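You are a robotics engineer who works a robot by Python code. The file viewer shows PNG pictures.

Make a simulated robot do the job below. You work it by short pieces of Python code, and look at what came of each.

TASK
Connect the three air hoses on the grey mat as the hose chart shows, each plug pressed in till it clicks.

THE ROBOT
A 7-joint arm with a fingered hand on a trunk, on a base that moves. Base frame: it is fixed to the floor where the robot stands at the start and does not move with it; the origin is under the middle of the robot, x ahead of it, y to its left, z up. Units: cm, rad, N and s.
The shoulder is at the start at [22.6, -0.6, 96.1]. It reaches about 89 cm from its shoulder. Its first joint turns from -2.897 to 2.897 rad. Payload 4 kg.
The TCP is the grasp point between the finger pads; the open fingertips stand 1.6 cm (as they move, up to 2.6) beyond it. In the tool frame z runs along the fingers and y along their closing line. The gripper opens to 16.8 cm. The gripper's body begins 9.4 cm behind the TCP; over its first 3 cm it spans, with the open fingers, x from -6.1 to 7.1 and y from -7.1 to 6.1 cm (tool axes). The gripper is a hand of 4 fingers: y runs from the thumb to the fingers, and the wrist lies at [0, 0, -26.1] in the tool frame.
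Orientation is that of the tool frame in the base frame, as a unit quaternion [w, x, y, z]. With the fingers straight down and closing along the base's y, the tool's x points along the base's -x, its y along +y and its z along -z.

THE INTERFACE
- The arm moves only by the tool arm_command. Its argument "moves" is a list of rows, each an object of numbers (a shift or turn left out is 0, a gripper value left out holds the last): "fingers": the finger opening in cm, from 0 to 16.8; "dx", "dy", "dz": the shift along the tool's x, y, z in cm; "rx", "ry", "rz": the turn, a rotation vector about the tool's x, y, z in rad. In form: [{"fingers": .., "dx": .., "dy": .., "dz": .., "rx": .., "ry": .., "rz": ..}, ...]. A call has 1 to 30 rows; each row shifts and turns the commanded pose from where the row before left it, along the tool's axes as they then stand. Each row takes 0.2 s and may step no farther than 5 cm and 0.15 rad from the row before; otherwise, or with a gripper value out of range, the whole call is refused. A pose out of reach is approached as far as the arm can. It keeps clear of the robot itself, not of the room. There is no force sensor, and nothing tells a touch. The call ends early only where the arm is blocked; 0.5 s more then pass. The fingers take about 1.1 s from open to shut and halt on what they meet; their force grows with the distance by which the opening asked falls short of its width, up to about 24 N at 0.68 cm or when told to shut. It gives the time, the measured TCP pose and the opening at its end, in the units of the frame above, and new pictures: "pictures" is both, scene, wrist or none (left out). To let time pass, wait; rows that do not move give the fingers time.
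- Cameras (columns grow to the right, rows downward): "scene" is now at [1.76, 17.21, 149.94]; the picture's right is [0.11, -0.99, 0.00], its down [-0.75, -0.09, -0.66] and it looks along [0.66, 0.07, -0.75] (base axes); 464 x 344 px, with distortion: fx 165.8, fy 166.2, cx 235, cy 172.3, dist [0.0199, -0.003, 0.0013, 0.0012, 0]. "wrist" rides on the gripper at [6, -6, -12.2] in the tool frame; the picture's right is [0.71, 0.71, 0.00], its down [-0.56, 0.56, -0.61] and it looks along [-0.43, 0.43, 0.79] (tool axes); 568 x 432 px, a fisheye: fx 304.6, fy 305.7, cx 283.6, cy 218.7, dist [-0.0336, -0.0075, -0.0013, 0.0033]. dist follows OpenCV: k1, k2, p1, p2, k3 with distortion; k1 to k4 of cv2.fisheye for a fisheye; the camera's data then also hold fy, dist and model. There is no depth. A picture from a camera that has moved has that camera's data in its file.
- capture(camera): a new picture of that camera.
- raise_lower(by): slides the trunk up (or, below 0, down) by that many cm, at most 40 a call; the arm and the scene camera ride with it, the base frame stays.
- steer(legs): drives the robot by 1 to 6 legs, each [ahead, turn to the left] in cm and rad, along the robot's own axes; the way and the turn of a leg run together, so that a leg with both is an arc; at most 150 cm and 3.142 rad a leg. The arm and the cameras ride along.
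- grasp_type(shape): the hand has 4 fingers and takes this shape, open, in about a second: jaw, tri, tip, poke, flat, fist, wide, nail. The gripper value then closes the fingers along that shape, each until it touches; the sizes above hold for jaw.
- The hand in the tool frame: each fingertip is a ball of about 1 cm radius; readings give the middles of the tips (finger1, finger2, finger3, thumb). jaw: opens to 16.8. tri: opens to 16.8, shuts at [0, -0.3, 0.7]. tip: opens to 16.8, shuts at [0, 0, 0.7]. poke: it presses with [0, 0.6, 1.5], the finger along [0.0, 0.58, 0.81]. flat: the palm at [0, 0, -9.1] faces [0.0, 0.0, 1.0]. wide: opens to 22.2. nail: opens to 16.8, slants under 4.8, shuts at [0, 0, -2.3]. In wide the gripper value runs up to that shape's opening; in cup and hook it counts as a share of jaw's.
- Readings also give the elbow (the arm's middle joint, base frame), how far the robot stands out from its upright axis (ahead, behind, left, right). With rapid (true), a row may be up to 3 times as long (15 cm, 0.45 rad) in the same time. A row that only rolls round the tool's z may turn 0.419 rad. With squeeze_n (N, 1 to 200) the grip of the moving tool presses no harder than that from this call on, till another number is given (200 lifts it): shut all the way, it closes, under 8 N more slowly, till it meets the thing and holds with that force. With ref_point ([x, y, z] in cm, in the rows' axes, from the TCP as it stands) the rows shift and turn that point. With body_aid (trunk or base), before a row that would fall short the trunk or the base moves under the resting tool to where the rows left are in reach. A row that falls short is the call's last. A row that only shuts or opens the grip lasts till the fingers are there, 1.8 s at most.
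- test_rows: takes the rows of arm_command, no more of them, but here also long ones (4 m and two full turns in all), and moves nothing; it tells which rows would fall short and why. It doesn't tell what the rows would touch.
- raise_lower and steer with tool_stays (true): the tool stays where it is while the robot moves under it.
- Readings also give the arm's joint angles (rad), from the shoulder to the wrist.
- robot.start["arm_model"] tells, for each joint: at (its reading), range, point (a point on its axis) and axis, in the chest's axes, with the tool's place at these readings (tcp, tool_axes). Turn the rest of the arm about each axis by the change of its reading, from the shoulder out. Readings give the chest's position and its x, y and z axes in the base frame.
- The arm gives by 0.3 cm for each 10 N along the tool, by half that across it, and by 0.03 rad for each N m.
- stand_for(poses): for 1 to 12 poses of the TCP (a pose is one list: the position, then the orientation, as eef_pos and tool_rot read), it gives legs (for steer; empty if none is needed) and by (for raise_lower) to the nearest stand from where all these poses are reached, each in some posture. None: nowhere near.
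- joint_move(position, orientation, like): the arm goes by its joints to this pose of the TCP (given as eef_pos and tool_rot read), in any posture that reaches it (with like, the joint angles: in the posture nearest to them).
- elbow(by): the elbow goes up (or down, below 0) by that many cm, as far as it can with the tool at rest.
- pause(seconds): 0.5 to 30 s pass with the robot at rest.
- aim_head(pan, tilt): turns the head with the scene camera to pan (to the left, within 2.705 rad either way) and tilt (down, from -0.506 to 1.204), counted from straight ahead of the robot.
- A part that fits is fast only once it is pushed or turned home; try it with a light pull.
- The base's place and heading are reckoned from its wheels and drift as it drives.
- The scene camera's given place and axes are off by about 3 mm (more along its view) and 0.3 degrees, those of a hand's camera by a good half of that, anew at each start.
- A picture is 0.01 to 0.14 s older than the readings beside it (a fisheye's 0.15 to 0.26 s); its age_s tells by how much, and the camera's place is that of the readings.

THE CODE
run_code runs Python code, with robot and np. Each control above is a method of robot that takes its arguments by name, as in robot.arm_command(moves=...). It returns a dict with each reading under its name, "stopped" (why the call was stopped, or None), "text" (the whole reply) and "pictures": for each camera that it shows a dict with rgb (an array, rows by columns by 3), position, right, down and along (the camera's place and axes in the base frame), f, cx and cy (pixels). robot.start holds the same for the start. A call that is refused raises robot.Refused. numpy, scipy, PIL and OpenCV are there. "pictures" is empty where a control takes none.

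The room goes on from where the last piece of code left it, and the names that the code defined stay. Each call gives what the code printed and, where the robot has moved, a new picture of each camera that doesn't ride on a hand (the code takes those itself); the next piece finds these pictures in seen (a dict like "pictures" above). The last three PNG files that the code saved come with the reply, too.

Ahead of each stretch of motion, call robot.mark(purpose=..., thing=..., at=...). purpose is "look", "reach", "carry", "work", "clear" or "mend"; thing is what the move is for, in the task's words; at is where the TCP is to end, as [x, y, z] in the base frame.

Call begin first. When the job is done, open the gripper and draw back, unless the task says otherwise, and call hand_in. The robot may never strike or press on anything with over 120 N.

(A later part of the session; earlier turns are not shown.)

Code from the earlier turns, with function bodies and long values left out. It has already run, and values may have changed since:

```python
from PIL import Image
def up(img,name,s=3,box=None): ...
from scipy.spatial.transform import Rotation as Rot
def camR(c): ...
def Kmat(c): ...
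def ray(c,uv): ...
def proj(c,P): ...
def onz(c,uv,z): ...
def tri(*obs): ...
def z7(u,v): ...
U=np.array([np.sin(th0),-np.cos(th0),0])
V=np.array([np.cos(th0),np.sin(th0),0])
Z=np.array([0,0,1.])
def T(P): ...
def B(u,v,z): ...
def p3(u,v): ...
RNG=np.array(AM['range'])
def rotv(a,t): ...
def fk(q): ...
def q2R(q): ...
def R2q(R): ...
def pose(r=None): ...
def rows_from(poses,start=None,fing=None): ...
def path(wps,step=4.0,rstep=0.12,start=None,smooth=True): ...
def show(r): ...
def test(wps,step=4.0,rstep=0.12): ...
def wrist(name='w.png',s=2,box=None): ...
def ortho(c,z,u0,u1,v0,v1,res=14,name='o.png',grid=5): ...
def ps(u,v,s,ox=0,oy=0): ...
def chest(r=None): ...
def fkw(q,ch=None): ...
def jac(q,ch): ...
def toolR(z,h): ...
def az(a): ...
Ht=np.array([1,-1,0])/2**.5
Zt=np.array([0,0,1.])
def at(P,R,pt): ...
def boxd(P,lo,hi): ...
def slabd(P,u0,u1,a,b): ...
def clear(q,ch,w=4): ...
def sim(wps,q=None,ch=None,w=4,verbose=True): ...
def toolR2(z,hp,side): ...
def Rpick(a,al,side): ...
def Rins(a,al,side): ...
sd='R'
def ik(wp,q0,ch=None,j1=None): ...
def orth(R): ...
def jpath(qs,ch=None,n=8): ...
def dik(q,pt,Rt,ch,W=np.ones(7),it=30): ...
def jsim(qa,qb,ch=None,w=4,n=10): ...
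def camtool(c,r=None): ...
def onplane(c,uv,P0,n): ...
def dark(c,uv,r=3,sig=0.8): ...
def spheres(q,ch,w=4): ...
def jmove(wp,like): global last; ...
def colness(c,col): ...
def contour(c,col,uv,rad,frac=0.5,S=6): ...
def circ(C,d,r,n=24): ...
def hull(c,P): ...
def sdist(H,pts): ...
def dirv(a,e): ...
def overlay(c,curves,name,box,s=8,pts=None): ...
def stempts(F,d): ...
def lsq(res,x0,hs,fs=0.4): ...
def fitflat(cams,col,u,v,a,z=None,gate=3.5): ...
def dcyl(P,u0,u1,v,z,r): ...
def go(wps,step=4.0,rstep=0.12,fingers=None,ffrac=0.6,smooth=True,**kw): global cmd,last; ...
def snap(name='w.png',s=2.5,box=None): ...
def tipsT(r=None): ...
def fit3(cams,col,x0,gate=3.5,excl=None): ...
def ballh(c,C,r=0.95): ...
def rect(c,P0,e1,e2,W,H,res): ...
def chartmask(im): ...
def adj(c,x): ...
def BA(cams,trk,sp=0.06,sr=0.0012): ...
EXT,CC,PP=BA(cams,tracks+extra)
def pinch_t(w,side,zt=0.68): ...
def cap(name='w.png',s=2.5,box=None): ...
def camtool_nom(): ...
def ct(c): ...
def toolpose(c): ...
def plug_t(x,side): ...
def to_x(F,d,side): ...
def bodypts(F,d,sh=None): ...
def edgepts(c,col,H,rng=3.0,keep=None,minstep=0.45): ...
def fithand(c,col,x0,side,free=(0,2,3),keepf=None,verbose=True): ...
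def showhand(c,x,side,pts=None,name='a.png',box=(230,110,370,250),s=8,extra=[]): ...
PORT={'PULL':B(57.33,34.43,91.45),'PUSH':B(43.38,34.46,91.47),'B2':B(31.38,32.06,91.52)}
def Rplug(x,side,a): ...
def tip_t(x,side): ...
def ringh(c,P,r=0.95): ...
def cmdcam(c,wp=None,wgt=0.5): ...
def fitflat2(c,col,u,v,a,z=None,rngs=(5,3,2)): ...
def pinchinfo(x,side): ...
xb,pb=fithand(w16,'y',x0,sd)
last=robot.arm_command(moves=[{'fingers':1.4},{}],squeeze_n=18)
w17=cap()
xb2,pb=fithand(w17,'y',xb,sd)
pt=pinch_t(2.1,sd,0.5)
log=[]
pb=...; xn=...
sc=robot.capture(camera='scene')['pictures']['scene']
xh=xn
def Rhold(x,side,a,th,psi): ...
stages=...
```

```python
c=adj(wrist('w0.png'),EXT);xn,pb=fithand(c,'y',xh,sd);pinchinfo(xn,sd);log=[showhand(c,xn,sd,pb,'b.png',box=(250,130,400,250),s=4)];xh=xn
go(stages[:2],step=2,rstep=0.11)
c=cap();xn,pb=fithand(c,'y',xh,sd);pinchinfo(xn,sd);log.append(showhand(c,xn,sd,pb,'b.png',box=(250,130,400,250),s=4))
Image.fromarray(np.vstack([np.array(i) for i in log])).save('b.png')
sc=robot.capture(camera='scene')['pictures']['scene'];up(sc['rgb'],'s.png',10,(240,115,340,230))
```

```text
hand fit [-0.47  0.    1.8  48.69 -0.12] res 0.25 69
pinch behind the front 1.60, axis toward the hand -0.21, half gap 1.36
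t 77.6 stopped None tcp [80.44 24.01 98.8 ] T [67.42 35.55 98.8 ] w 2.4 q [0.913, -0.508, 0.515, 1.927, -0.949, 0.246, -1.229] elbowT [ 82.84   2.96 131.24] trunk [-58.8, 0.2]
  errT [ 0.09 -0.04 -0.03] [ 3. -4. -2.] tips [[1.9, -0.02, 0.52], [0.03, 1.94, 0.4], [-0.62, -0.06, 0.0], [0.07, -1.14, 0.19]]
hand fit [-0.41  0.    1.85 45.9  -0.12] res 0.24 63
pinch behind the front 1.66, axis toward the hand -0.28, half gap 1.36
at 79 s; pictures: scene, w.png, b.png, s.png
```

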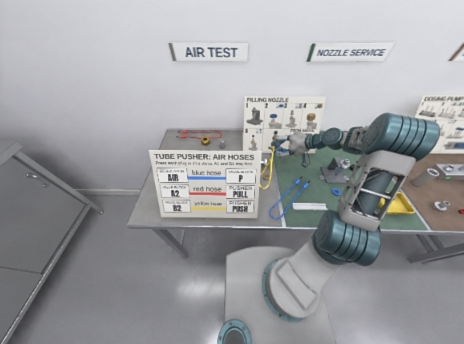

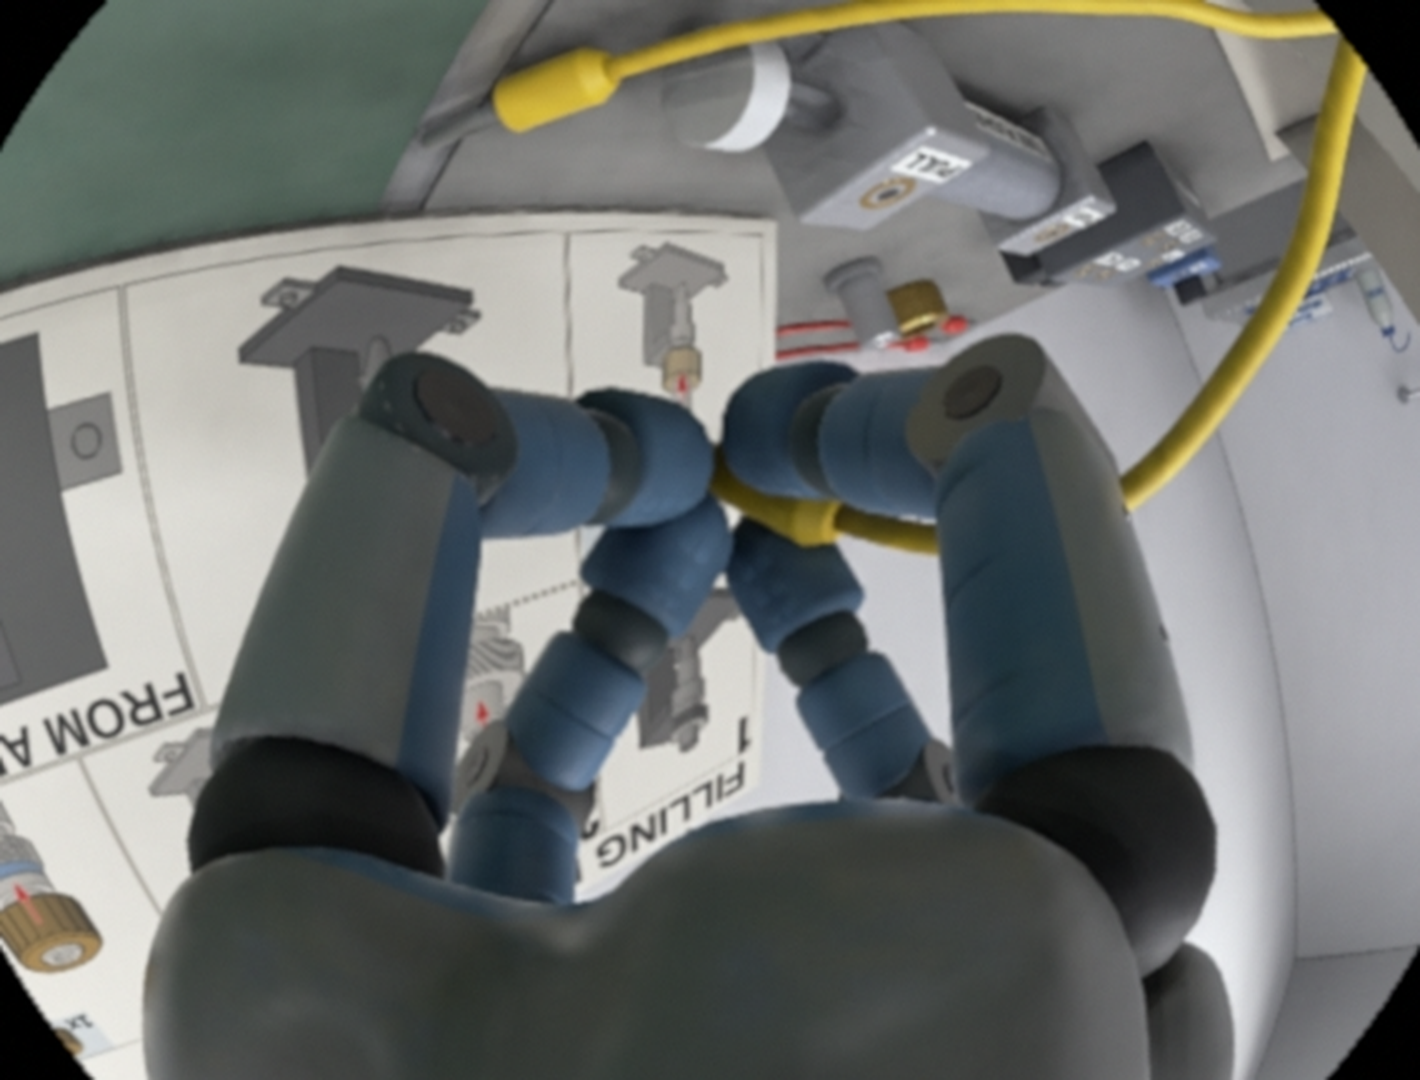

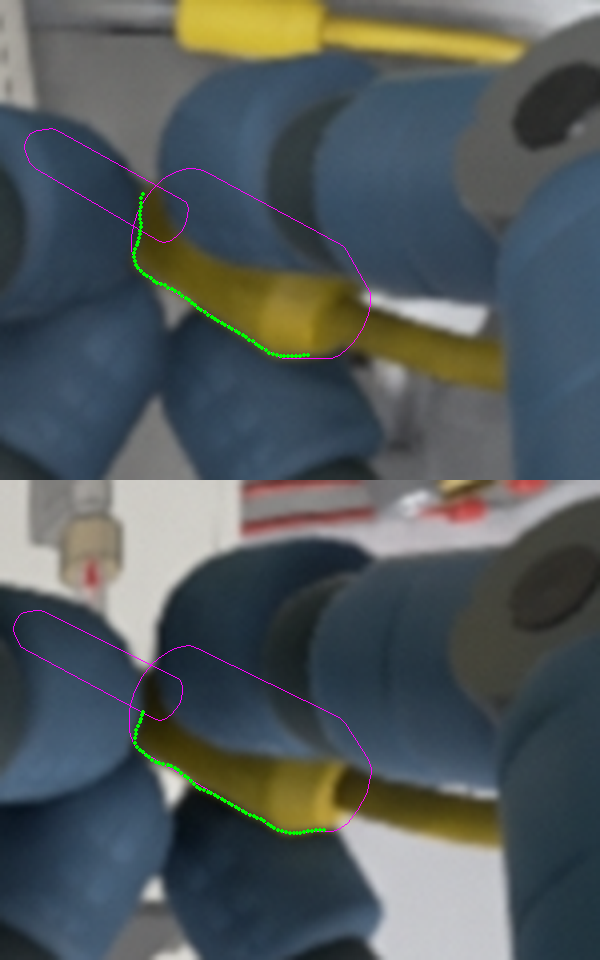

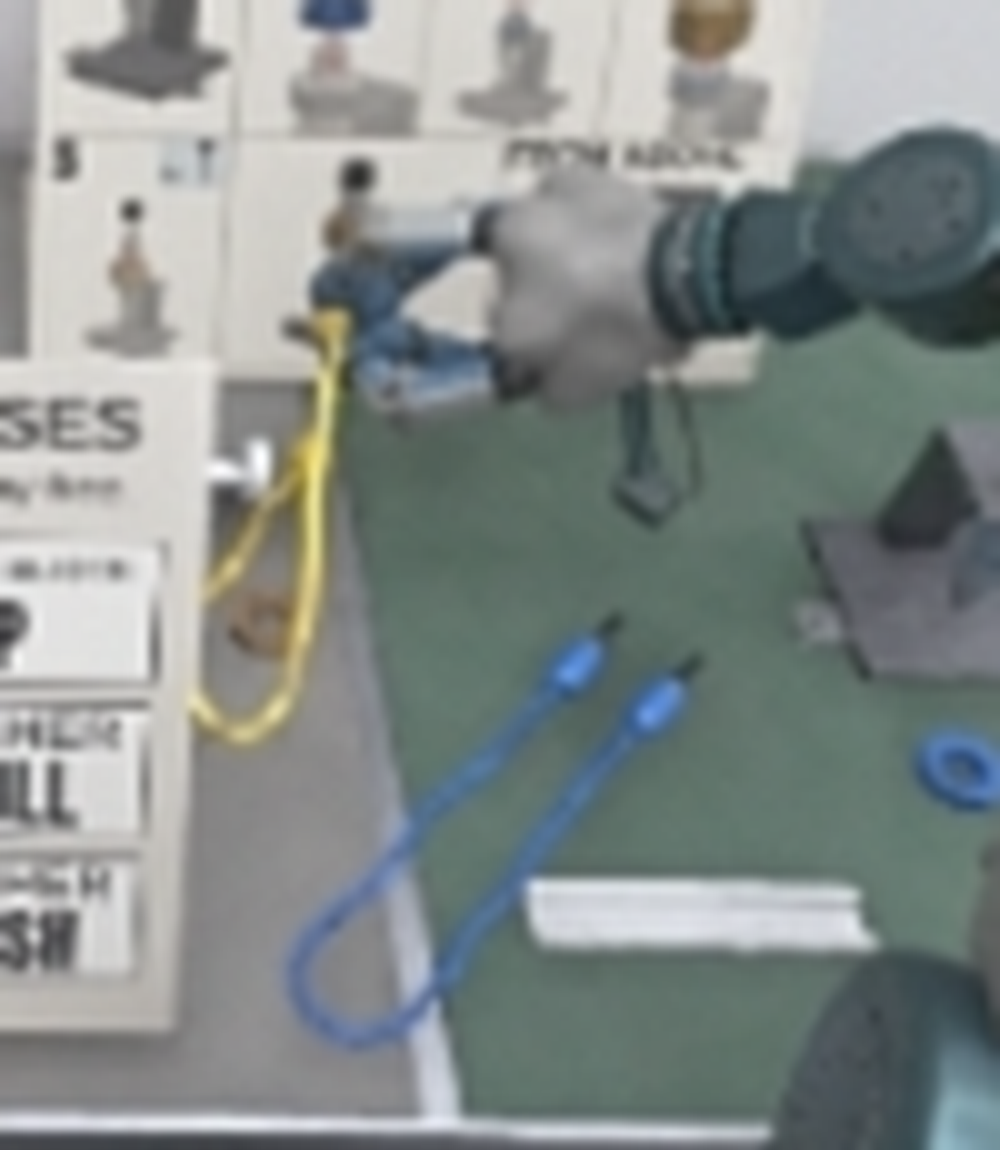

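```python
xh=xn.copy();xh[3]=47
stages=[at(B(61,35,100.5),Rhold(xh,sd,96,62,88),pt),at(B(54,34.8,103.5),Rhold(xh,sd,92,90,88),pt)]
go(stages,step=2.5,rstep=0.11)
c=cap();w18=c
sc=robot.capture(camera='scene')['pictures']['scene'];up(sc['rgb'],'s.png',10,(215,105,325,215))
xn,pb=fithand(c,'y',xh,sd);pinchinfo(xn,sd);showhand(c,xn,sd,pb,'b.png',box=(250,130,400,250),s=8);
```

```text
t 84.7 stopped None tcp [ 75.36  34.97 102.88] T [ 55.36  34.89 102.88] w 1.28 q [0.436, -0.195, 0.735, 1.229, -1.424, 0.855, 0.194] elbowT [ 75.05  12.99 127.71] trunk [-58.8, 0.2]
  errT [ 0.02  0.   -0.05] [-2. -3. -1.] tips [[1.6, -0.03, 0.76], [-0.03, 1.65, 0.64], [-1.64, -0.01, 0.7], [0.01, -1.55, 0.78]]
hand fit [-0.41  0.    1.85 47.   -0.12] res nan 0
pinch behind the front 1.33, axis toward the hand -0.25, half gap 1.17
at 85 s; pictures: scene, w.png, s.png, b.png
```

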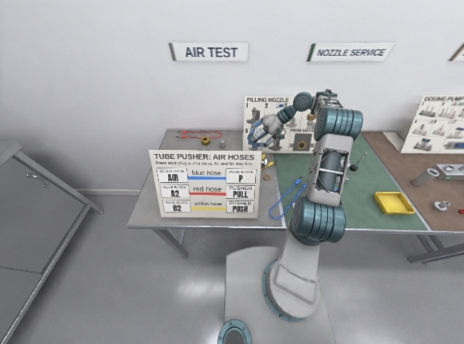

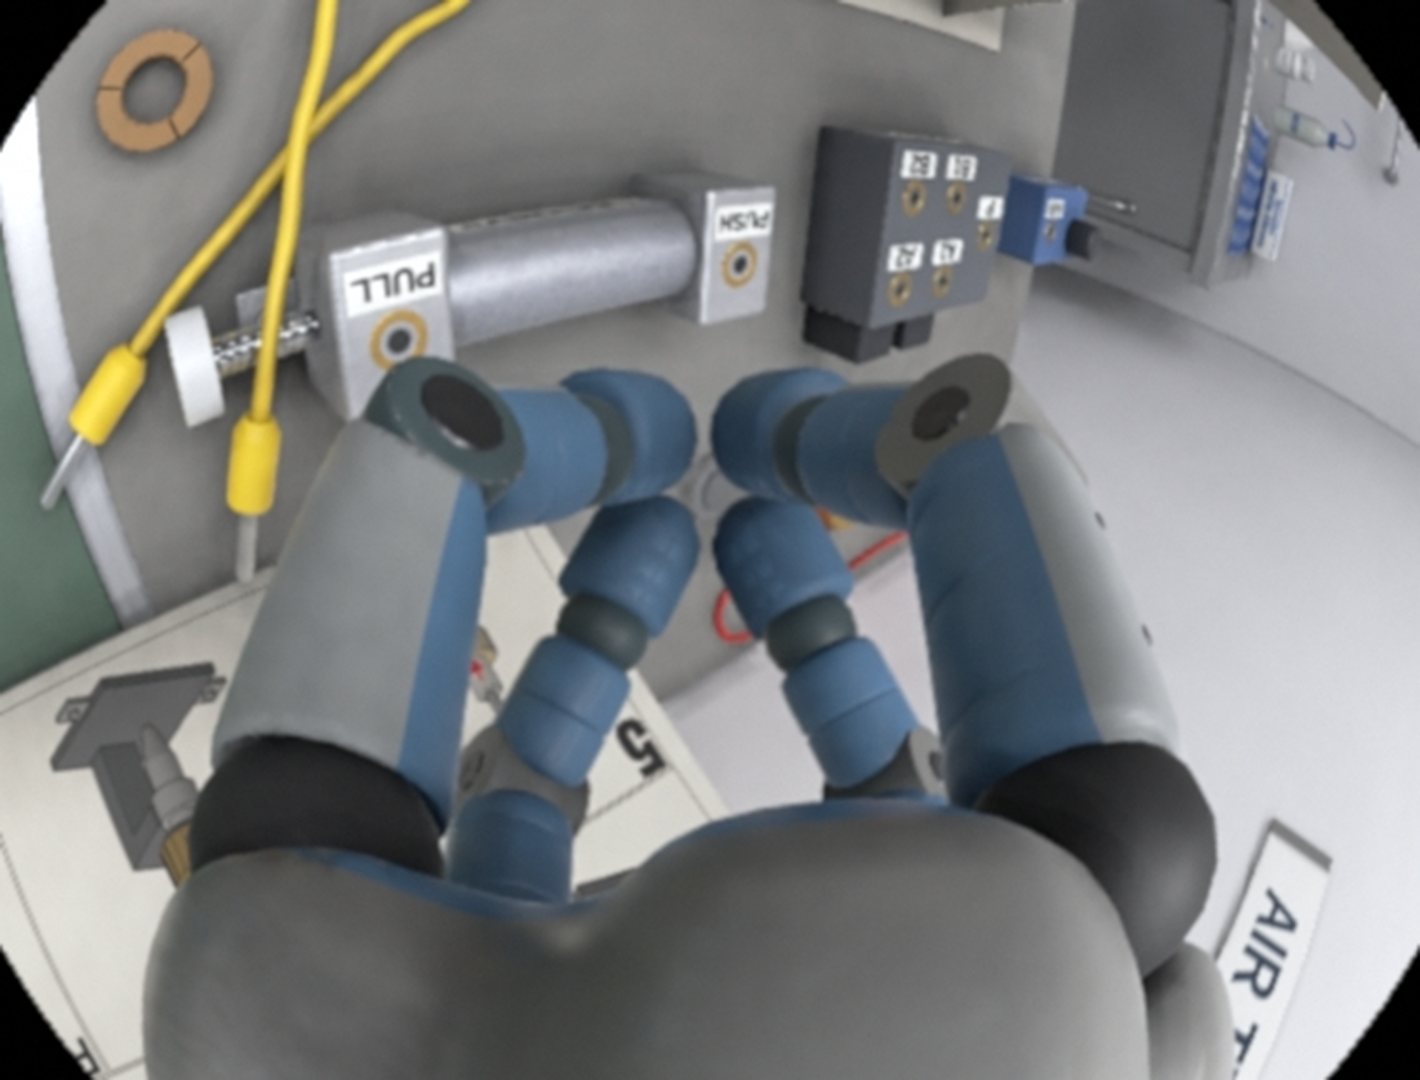

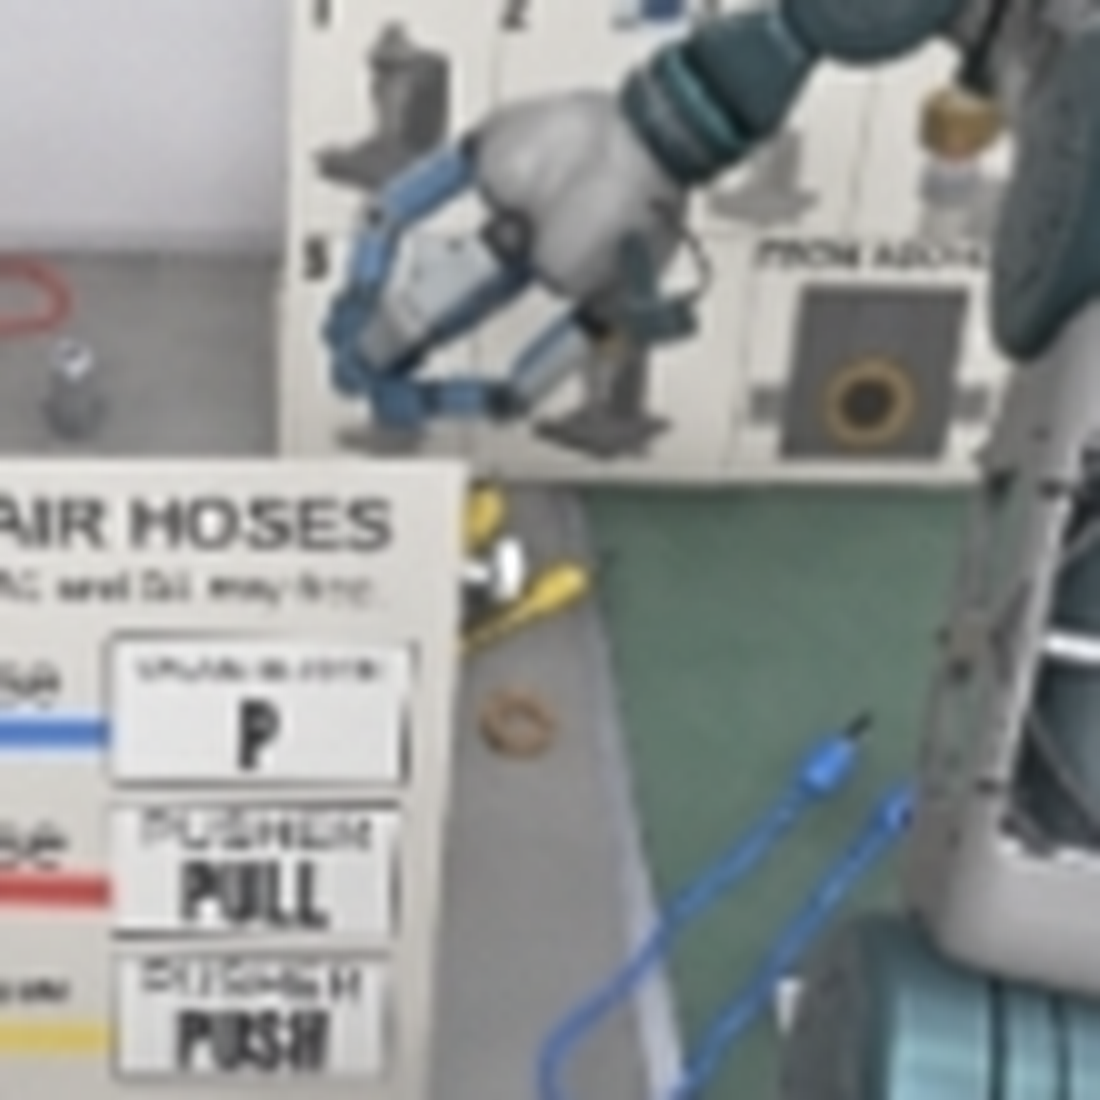

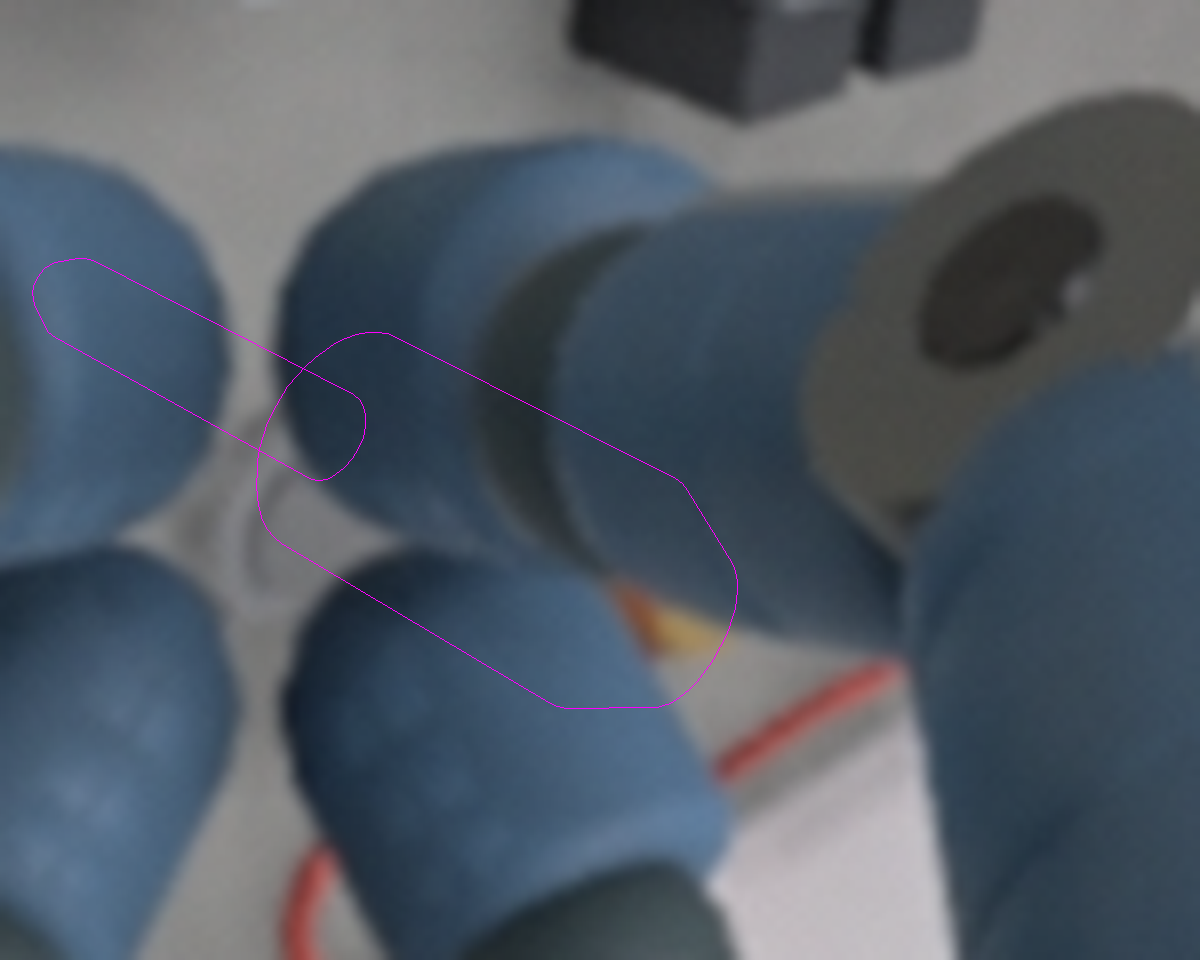

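```python
c=cmdcam(w18);s18=sc
for zz in (87.5,88.5,89.5,90.5):
    print(zz,'A tip',T(onz(c,ps(245,578,2.5),zz)),'front',T(onz(c,ps(250,510,2.5),zz)),'rear',T(onz(c,ps(260,420,2.5),zz)),'rod',T(onz(c,ps(268,342,2.5),zz)))
for zz in (86.8,87.5,88.5):
    print(zz,'B tip',T(onz(c,ps(48,503,2.5),zz)),'front',T(onz(c,ps(85,435,2.5),zz)),'rear',T(onz(c,ps(133,353,2.5),zz)))
print(T(tri((c,ps(252,470,2.5)),(sc,ps(485,508,10,215,105)))[0]),T(tri((c,ps(107,397,2.5)),(sc,ps(562,582,10,215,105)))[0]))
print('washer',T(onz(c,ps(155,90,2.5),87)))
up(c['rgb'],'a.png',6,(0,0,200,250))
```

```text
87.5 A tip [63.21 41.95 87.5 ] front [62.22 39.49 87.5 ] rear [61.04 36.47 87.5 ] rod [60.22 33.96 87.5 ]
88.5 A tip [63.25 41.34 88.5 ] front [62.3  38.97 88.5 ] rear [61.16 36.08 88.5 ] rod [60.38 33.67 88.5 ]
89.5 A tip [63.29 40.72 89.5 ] front [62.38 38.46 89.5 ] rear [61.29 35.69 89.5 ] rod [60.54 33.38 89.5 ]
90.5 A tip [63.32 40.1  90.5 ] front [62.46 37.94 90.5 ] rear [61.42 35.29 90.5 ] rod [60.7  33.09 90.5 ]
86.8 B tip [69.38 36.47 86.8 ] front [67.23 34.86 86.8 ] rear [64.82 32.91 86.8 ]
87.5 B tip [69.23 36.21 87.5 ] front [67.15 34.63 87.5 ] rear [64.8  32.75 87.5 ]
88.5 B tip [69.02 35.82 88.5 ] front [67.02 34.32 88.5 ] rear [64.78 32.5  88.5 ]
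[61.98 36.56 91.02] [65.97 33.39 88.76]
washer [62.96 24.87 87.  ]
at 85 s; pictures: a.png
```

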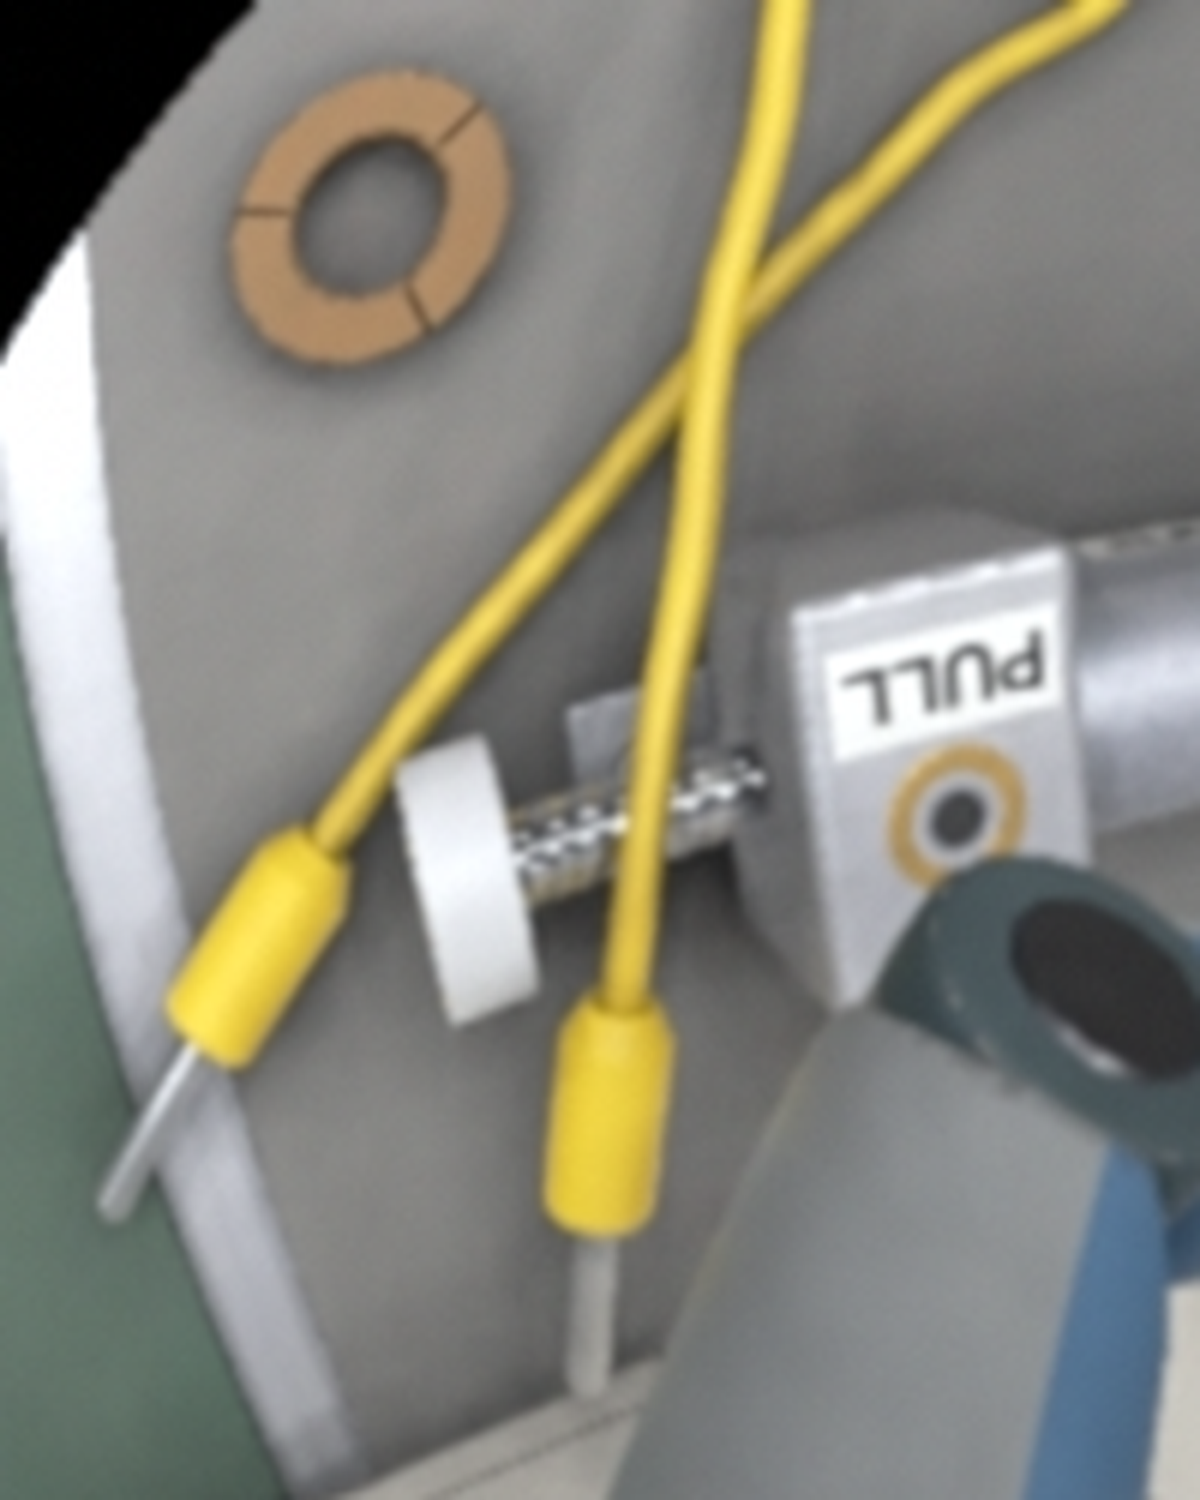

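```python
def hoseline(c,pts,z): return np.array([T(onz(c,p,z)) for p in pts])
hA=[ps(*a,6) for a in [(625,1000),(640,850),(668,700),(698,520),(720,330),(765,150),(788,5)]]
hB=[ps(*a,6) for a in [(325,840),(450,670),(600,480),(760,295),(960,90),(1100,10)]]
c18=cmdcam(w18)
print(hoseline(c18,hA,90));print(hoseline(c18,hB,87.2))
def Rcage(a,th,al,psi,side='T'):
    "rod points to azimuth a, th below level; the tool axis is 90-al off it, the wrist above (psi 0) or to its right"
    return Rhold(np.array([0,0,0,al,0.]),side,a,th,psi)
Z0=np.array([0,0,0.6])
Rh=Rcage(75,0,28,18)
pre=at(B(61,26,96),Rh,Z0);pk=at(B(58.9,25.5,90),Rh,Z0)
qn=np.array(last['joint angles'])
for j1 in (0.4,0.8,1.2):
    q,e=ik(pre,[j1,-1.2,0.3,2,0,0.3,2.3],j1=j1);q2,e2=ik(pk,q);print(q,e,q2,e2,clear(q2,chest(),3.4)[:4])
```

```text
[[61.32 35.38 90.  ]
 [60.74 33.57 90.  ]
 [60.07 31.84 90.  ]
 [59.42 29.76 90.  ]
 [58.96 27.51 90.  ]
 [58.33 25.37 90.  ]
 [58.05 23.53 90.  ]]
[[64.72 32.74 87.2 ]
 [62.53 31.14 87.2 ]
 [60.13 29.23 87.2 ]
 [57.71 27.22 87.2 ]
 [54.78 24.67 87.2 ]
 [52.67 23.59 87.2 ]]
[ 0.4  -0.67 -0.18  2.49  0.    0.32  2.97] 2.939174492550579 [ 0.55 -0.87  0.08  2.55 -0.02 -0.04  2.98] 2.646712041390216 [(1.2, 'pusher', 'dist'), (1.2, 'washer', 'dist'), (1.5, 'chart1', 'neck'), (1.9, 'table', 'dist')]
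[ 0.8  -1.15 -0.06  2.44  0.01  0.19  3.  ] 2.0588159655089013 [ 0.65 -1.    0.12  2.51 -0.01 -0.03  3.  ] 2.903573914852142 [(1.2, 'pusher', 'dist'), (1.2, 'washer', 'dist'), (1.8, 'chart1', 'neck'), (1.9, 'table', 'dist')]
[ 1.2  -1.59  0.16  2.17  0.03  0.24  3.  ] 2.8115975601582552 [ 1.99 -2.34  0.67  1.62  0.03  0.28  3.  ] 1.365315514599934 [(0.5, 'chart1', 'neck'), (1.3, 'washer', 'dist'), (1.7, 'table', 'dist'), (2.2, 'pusher', 'dist')]
at 85 s; pictures: none, as the robot has not moved
```

```python
def stand(u,v,a=90,z=110.4):
    d=az(a);return B(u,v,z),np.array([d,np.cross(Z,d),Z]).T
def best(wp,ch,w=3,j1s=np.arange(-2.0,2.01,0.25),show_=True):
    out=[]
    for j1 in j1s:
        c,C=ch;W=C.T@(wp[0]-26.1*wp[1][:,2]-c);sh=np.array([6+16.6*np.cos(j1),-16.6*np.sin(j1)]);a=-np.arctan2(W[1]-sh[1],W[0]-sh[0])
        for q6 in (0.3,1.9):
            q0=np.array([j1,np.clip(a-j1,-2.3,2.3),0.5,1.6,0,q6,0.]);R=fkw(q0,ch)[1]
            b=min(np.arange(-3,3.01,0.25),key=lambda t:np.linalg.norm(Rot.from_matrix(wp[1]@(R@Rot.from_rotvec([0,0,t]).as_matrix()).T).as_rotvec()));q0[6]=b
            W_=np.ones(7);W_[0]=0;q,e=dik(q0,wp[0],wp[1],ch,W_,it=80)
            if e<0.1:
                m=np.minimum(q-RNG[:,0],RNG[:,1]-q).min();cl=[x for x in clear(q,ch,w) if x[2] not in('dist','prox')];cl2=clear(q,ch,w)[0]
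                out.append((min(m*10,cl[0][0],4),m,cl[0],cl2,q));break
    out.sort(key=lambda t:-(t[0]+0.5*t[1]))
    if show_:
        if out: print('  n=%d j1 %.2f..%.2f'%(len(out),min(o[4][0] for o in out),max(o[4][0] for o in out)),'best',out[0][4],'marg %.2f'%out[0][1],out[0][2],out[0][3])
        else: print('  none')
    return out
cases={'hose':pk,'open':at(B(74,34,92),Rcage(90,0,55,0),Z0),'PUSH':at(PORT['PUSH']+1.5*Z,Rcage(180,90,58,0),Z0),'PUSHhi':at(PORT['PUSH']+8*Z,Rcage(180,90,58,0),Z0),
 'B2':at(PORT['B2']+1.5*Z,Rcage(175,90,58,0),Z0),'B2hi':at(PORT['B2']+8*Z,Rcage(175,90,58,0),Z0),'blue':at(B(81,20,87.3),Rcage(45,0,55,0),Z0)}
for st in ((46,-27.7),(38,-27.7)):
    print(st)
    for n,wp in cases.items(): print(n,end='');best(wp,stand(*st))
```

```text
(46, -27.7)
hose  n=11 j1 -1.25..2.00 best [-0.75  1.8   0.48  2.01 -0.61  0.41  1.97] marg 0.56 (-0.6, 'chart1', 'neck') (-0.6, 'chart1', 'neck')
open  n=13 j1 -1.00..2.00 best [ 1.75 -1.38  0.69  1.85 -0.31 -0.3   2.04] marg 0.72 (9.3, 'chart1', 'J6') (3.2, 'table', 'dist')
PUSH  n=6 j1 -1.00..0.25 best [-0.5   0.15  0.69  1.53  0.93  0.9   0.38] marg 0.53 (4.0, 'chart1', 'J5') (0.2, 'pusher', 'dist')
PUSHhi  n=4 j1 -0.75..0.00 best [-0.5   0.13  0.66  1.35  1.21  1.02  0.07] marg 0.26 (7.7, 'chart1', 'J5') (6.6, 'pusher', 'dist')
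B2  n=2 j1 -0.75..-0.50 best [-0.5  -0.13  0.91  1.16  1.31  1.15  0.3 ] marg 0.15 (2.3, 'chart1', 'fore') (0.2, 'valve', 'dist')
B2hi  none
blue  n=6 j1 -1.25..0.00 best [-0.75  1.98  0.74  2.03 -0.41 -0.5   1.88] marg 0.37 (4.6, 'chart1', 'J6') (-1.1, 'table', 'dist')
(38, -27.7)
hose  n=14 j1 -1.25..2.00 best [-0.5   1.68  0.56  1.87 -0.67  0.51  1.91] marg 0.68 (-0.6, 'chart1', 'neck') (-0.6, 'chart1', 'neck')
open  n=11 j1 -0.50..2.00 best [ 1.75 -1.18  0.78  1.67 -0.47 -0.17  1.92] marg 0.90 (9.4, 'chart1', 'J6') (3.2, 'table', 'dist')
PUSH  n=7 j1 -1.00..0.50 best [-0.5   0.35  0.64  1.61  0.84  0.79  0.3 ] marg 0.63 (4.7, 'chart1', 'J5') (0.2, 'pusher', 'dist')
PUSHhi  n=5 j1 -0.75..0.25 best [-0.5   0.33  0.57  1.48  1.03  0.92  0.06] marg 0.43 (8.3, 'chart1', 'J5') (6.6, 'pusher', 'dist')
B2  n=5 j1 -1.00..0.00 best [-0.75  0.39  0.76  1.41  1.02  0.98  0.37] marg 0.44 (3.0, 'chart1', 'J5') (0.2, 'valve', 'dist')
B2hi  n=3 j1 -0.75..-0.25 best [-0.5   0.02  0.7   1.29  1.37  1.1   0.08] marg 0.09 (6.9, 'chart1', 'J5') (6.7, 'valve', 'dist')
blue  n=13 j1 -1.00..2.00 best [-0.5   1.85  0.81  1.86 -0.49 -0.37  1.82] marg 0.51 (4.7, 'chart1', 'J6') (-1.1, 'table', 'dist')
at 85 s; pictures: none, as the robot has not moved
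```

```python
sdb='L'
Rb=Rcage(76,0,-5,14,sdb)
print('tool z',Rb[:,2]@U,Rb[:,2]@V,Rb[2,2],'cam',(Rb@Ht)@U,(Rb@Ht)@V)
pre=at(B(60.3,26.5,96.5),Rb,Z0);pk=at(B(58.3,25.3,88.6),Rb,Z0)
mid=at(B(59,34,102),toolR(-Z-0.3*U,az(-150)),Z0)
up_=at(B(64,28,98),Rb,Z0);Rb2=Rcage(95,0,0,0,sdb);dn=at(B(73.5,25,90),Rb2,Z0)
q=sim([mid,pre,pk,up_,at(B(73.5,25,96),Rb2,Z0),dn],w=3.6);test([mid,pre,pk])
```

```text
tool z -0.2549274233739857 -0.026263351012056266 -0.9666034580972273 cam -0.9414737964294632 0.2347357813929453
[ 59.17  34.   102.57] q [ 0.32 -0.23  0.39  1.52 -0.76  1.14  0.87] err 0.02 marg 0.07 [(4.6, 'chart1', 'cam'), (9.0, 'pusher', 'dist'), (9.2, 'table', 'link1')] sh [68.65 -5.91]
[60.45 26.52 97.08] q [ 0.3  -0.23  0.17  2.02 -0.45  0.95  1.32] err 0.02 marg 0.55 [(3.5, 'chart1', 'palm'), (5.6, 'pusher', 'dist'), (8.8, 'washer', 'dist')] sh [68.37 -5.82]
[58.45 25.32 89.18] q [ 0.27 -0.28  0.31  2.16 -0.33  0.67  1.24] err 0.02 marg 0.40 [(0.3, 'pusher', 'dist'), (0.9, 'washer', 'dist'), (1.6, 'table', 'dist')] sh [67.93 -5.7 ]
[64.15 28.02 98.58] q [ 0.35 -0.19  0.21  1.91 -0.5   1.03  1.3 ] err 0.02 marg 0.42 [(0.3, 'pusher', 'dist'), (1.7, 'washer', 'dist'), (2.4, 'table', 'dist')] sh [69.12 -6.07]
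[73.5 25.  96.6] q [ 0.47 -0.38  0.11  2.07  0.    0.97  0.62] err 0.02 marg 0.50 [(5.0, 'chart1', 'cam'), (7.7, 'pusher', 'dist'), (9.2, 'table', 'link1')] sh [70.98 -6.86]
[73.5 25.  90.6] q [ 0.47 -0.39  0.24  2.15 -0.    0.76  0.62] err 0.01 marg 0.42 [(3.9, 'table', 'dist'), (5.5, 'chart1', 'cam'), (5.7, 'washer', 'dist')] sh [71.01 -6.88]
20 every row is in reach
fingertips at the last pose, as now bent (base frame): [[68.4, 30.0, 88.8], [68.7, 27.8, 88.3], [66.5, 27.5, 88.5], [66.2, 29.6, 89.0]]
at 85 s; pictures: scene
```

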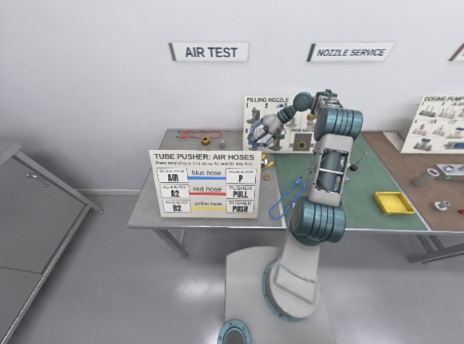

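```python
robot.mark(purpose='mend',thing='yellow hose, off the piston rod',at=list(map(float,pk[0])))
go([mid,pre],step=3,rstep=0.13,fingers=3.8)
w19=cmdcam(cap())
for zz in (89,90,91):
    pass
overlay(w19,[proj(w19,np.array([onz(c18,p,zz) for p in hA+hA[::-1]])) for zz in (88,90,92)],'a.png',(0,0,568,432),2);
```

```text
t 88.6 stopped None tcp [69.38 27.26 97.12] T [60.3  26.48 97.12] w 3.73 q [0.312, -0.253, 0.18, 2.009, -0.45, 0.946, 1.339] elbowT [ 69.08   2.31 135.61] trunk [-58.8, 0.2]
  errT [-0.15 -0.03  0.04] [-0.  4. -2.] tips [[2.88, 0.0, 0.66], [0.01, 2.83, 0.74], [-2.98, 0.02, 0.68], [-0.03, -2.79, 0.66]]
at 89 s; pictures: scene, w.png, a.png
```

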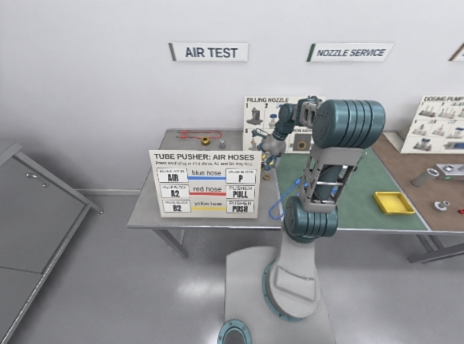

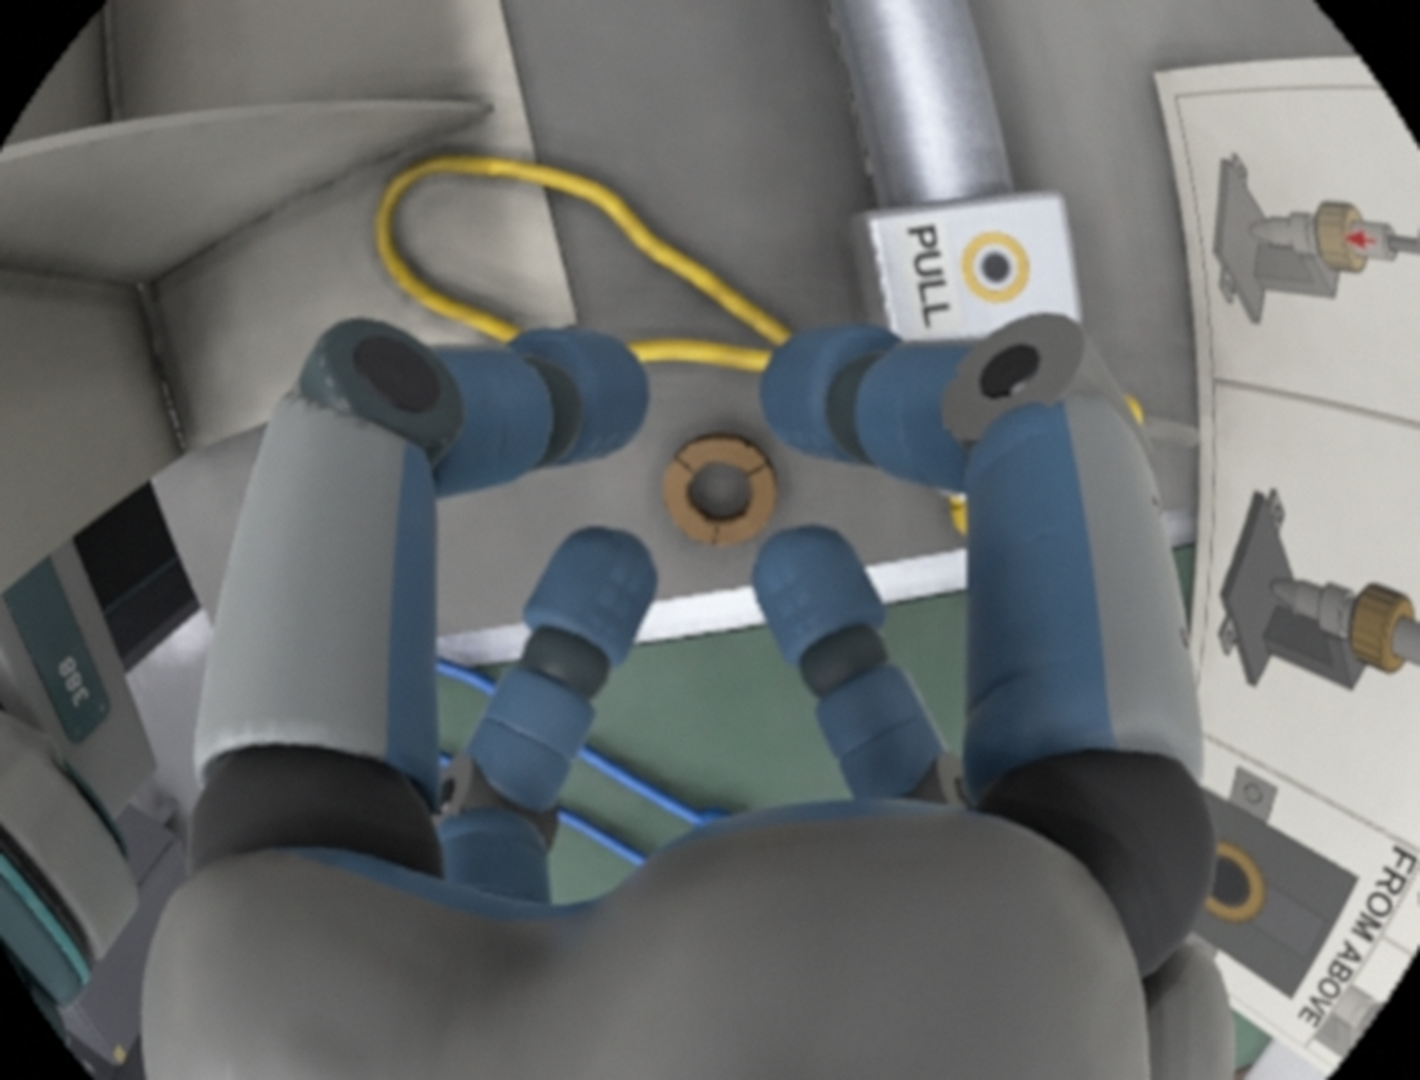

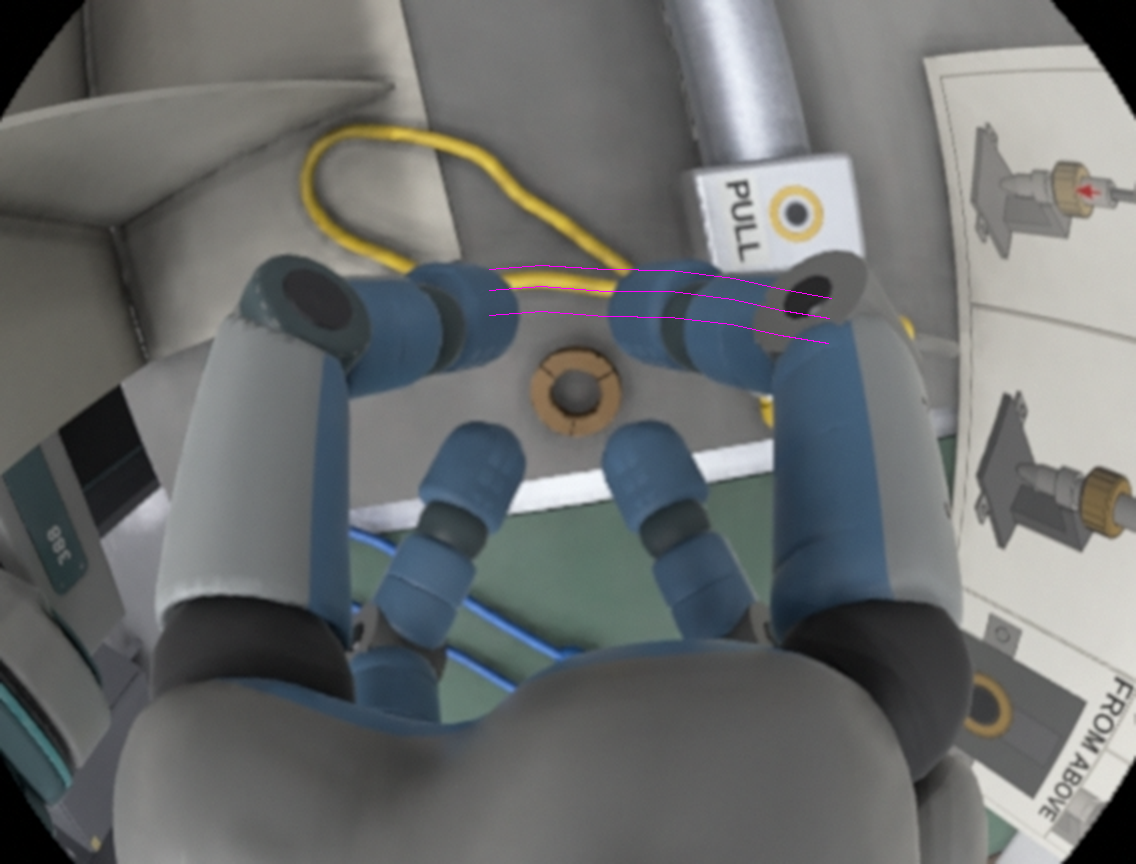

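```python
def washer(c,cen,sl,s=2.5):
    C=T(onz(c,ps(*cen,s),87.1));print('washer',C,[round(float(np.degrees(np.arctan2(*(T(onz(c,ps(*a,s),87.1))-C)[1::-1])))) for a in sl])
washer(w19,(720,490),[(680,462),(765,463),(715,537)])
pk=at(B(58.15,25.2,88.2),Rb,Z0)
go([at(B(59.0,25.4,92),Rb,Z0),pk],step=2)
w20=cap('w0.png')
last=robot.arm_command(moves=[{'fingers':0.6}],squeeze_n=5);print(last['gripper_width'],last['fingertips'])
go([at(B(59.3,26,94),Rb,Z0)],step=2)
w21=cap()
```

```text
washer [63.35 25.27 87.1 ] [-138, 111, -19]
t 90.3 stopped None tcp [67.33 28.89 88.79] T [58.03 25.18 88.79] w 3.73 q [0.276, -0.291, 0.318, 2.164, -0.33, 0.656, 1.244] elbowT [ 67.7    5.74 134.28] trunk [-58.8, 0.2]
  errT [-0.27 -0.03  0.01] [-0.  4.  1.] tips [[2.88, 0.0, 0.66], [0.01, 2.83, 0.74], [-2.98, 0.02, 0.68], [-0.03, -2.79, 0.66]]
1.03 [[1.51, 0.02, 0.5], [0.09, 1.38, 0.66], [-1.63, -0.01, 0.63], [-0.04, -1.39, 0.69]]
t 92.7 stopped None tcp [68.54 27.89 94.73] T [59.41 25.93 94.73] w 0.99 q [0.288, -0.255, 0.204, 2.073, -0.403, 0.86, 1.3] elbowT [ 68.4    2.97 135.33] trunk [-58.8, 0.2]
  errT [-0.05 -0.08  0.15] [-0.  4.  1.] tips [[1.51, 0.02, 0.5], [0.02, 1.23, 0.72], [-1.63, -0.01, 0.63], [-0.04, -1.39, 0.69]]
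at 93 s; pictures: scene, w0.png, w.png
```

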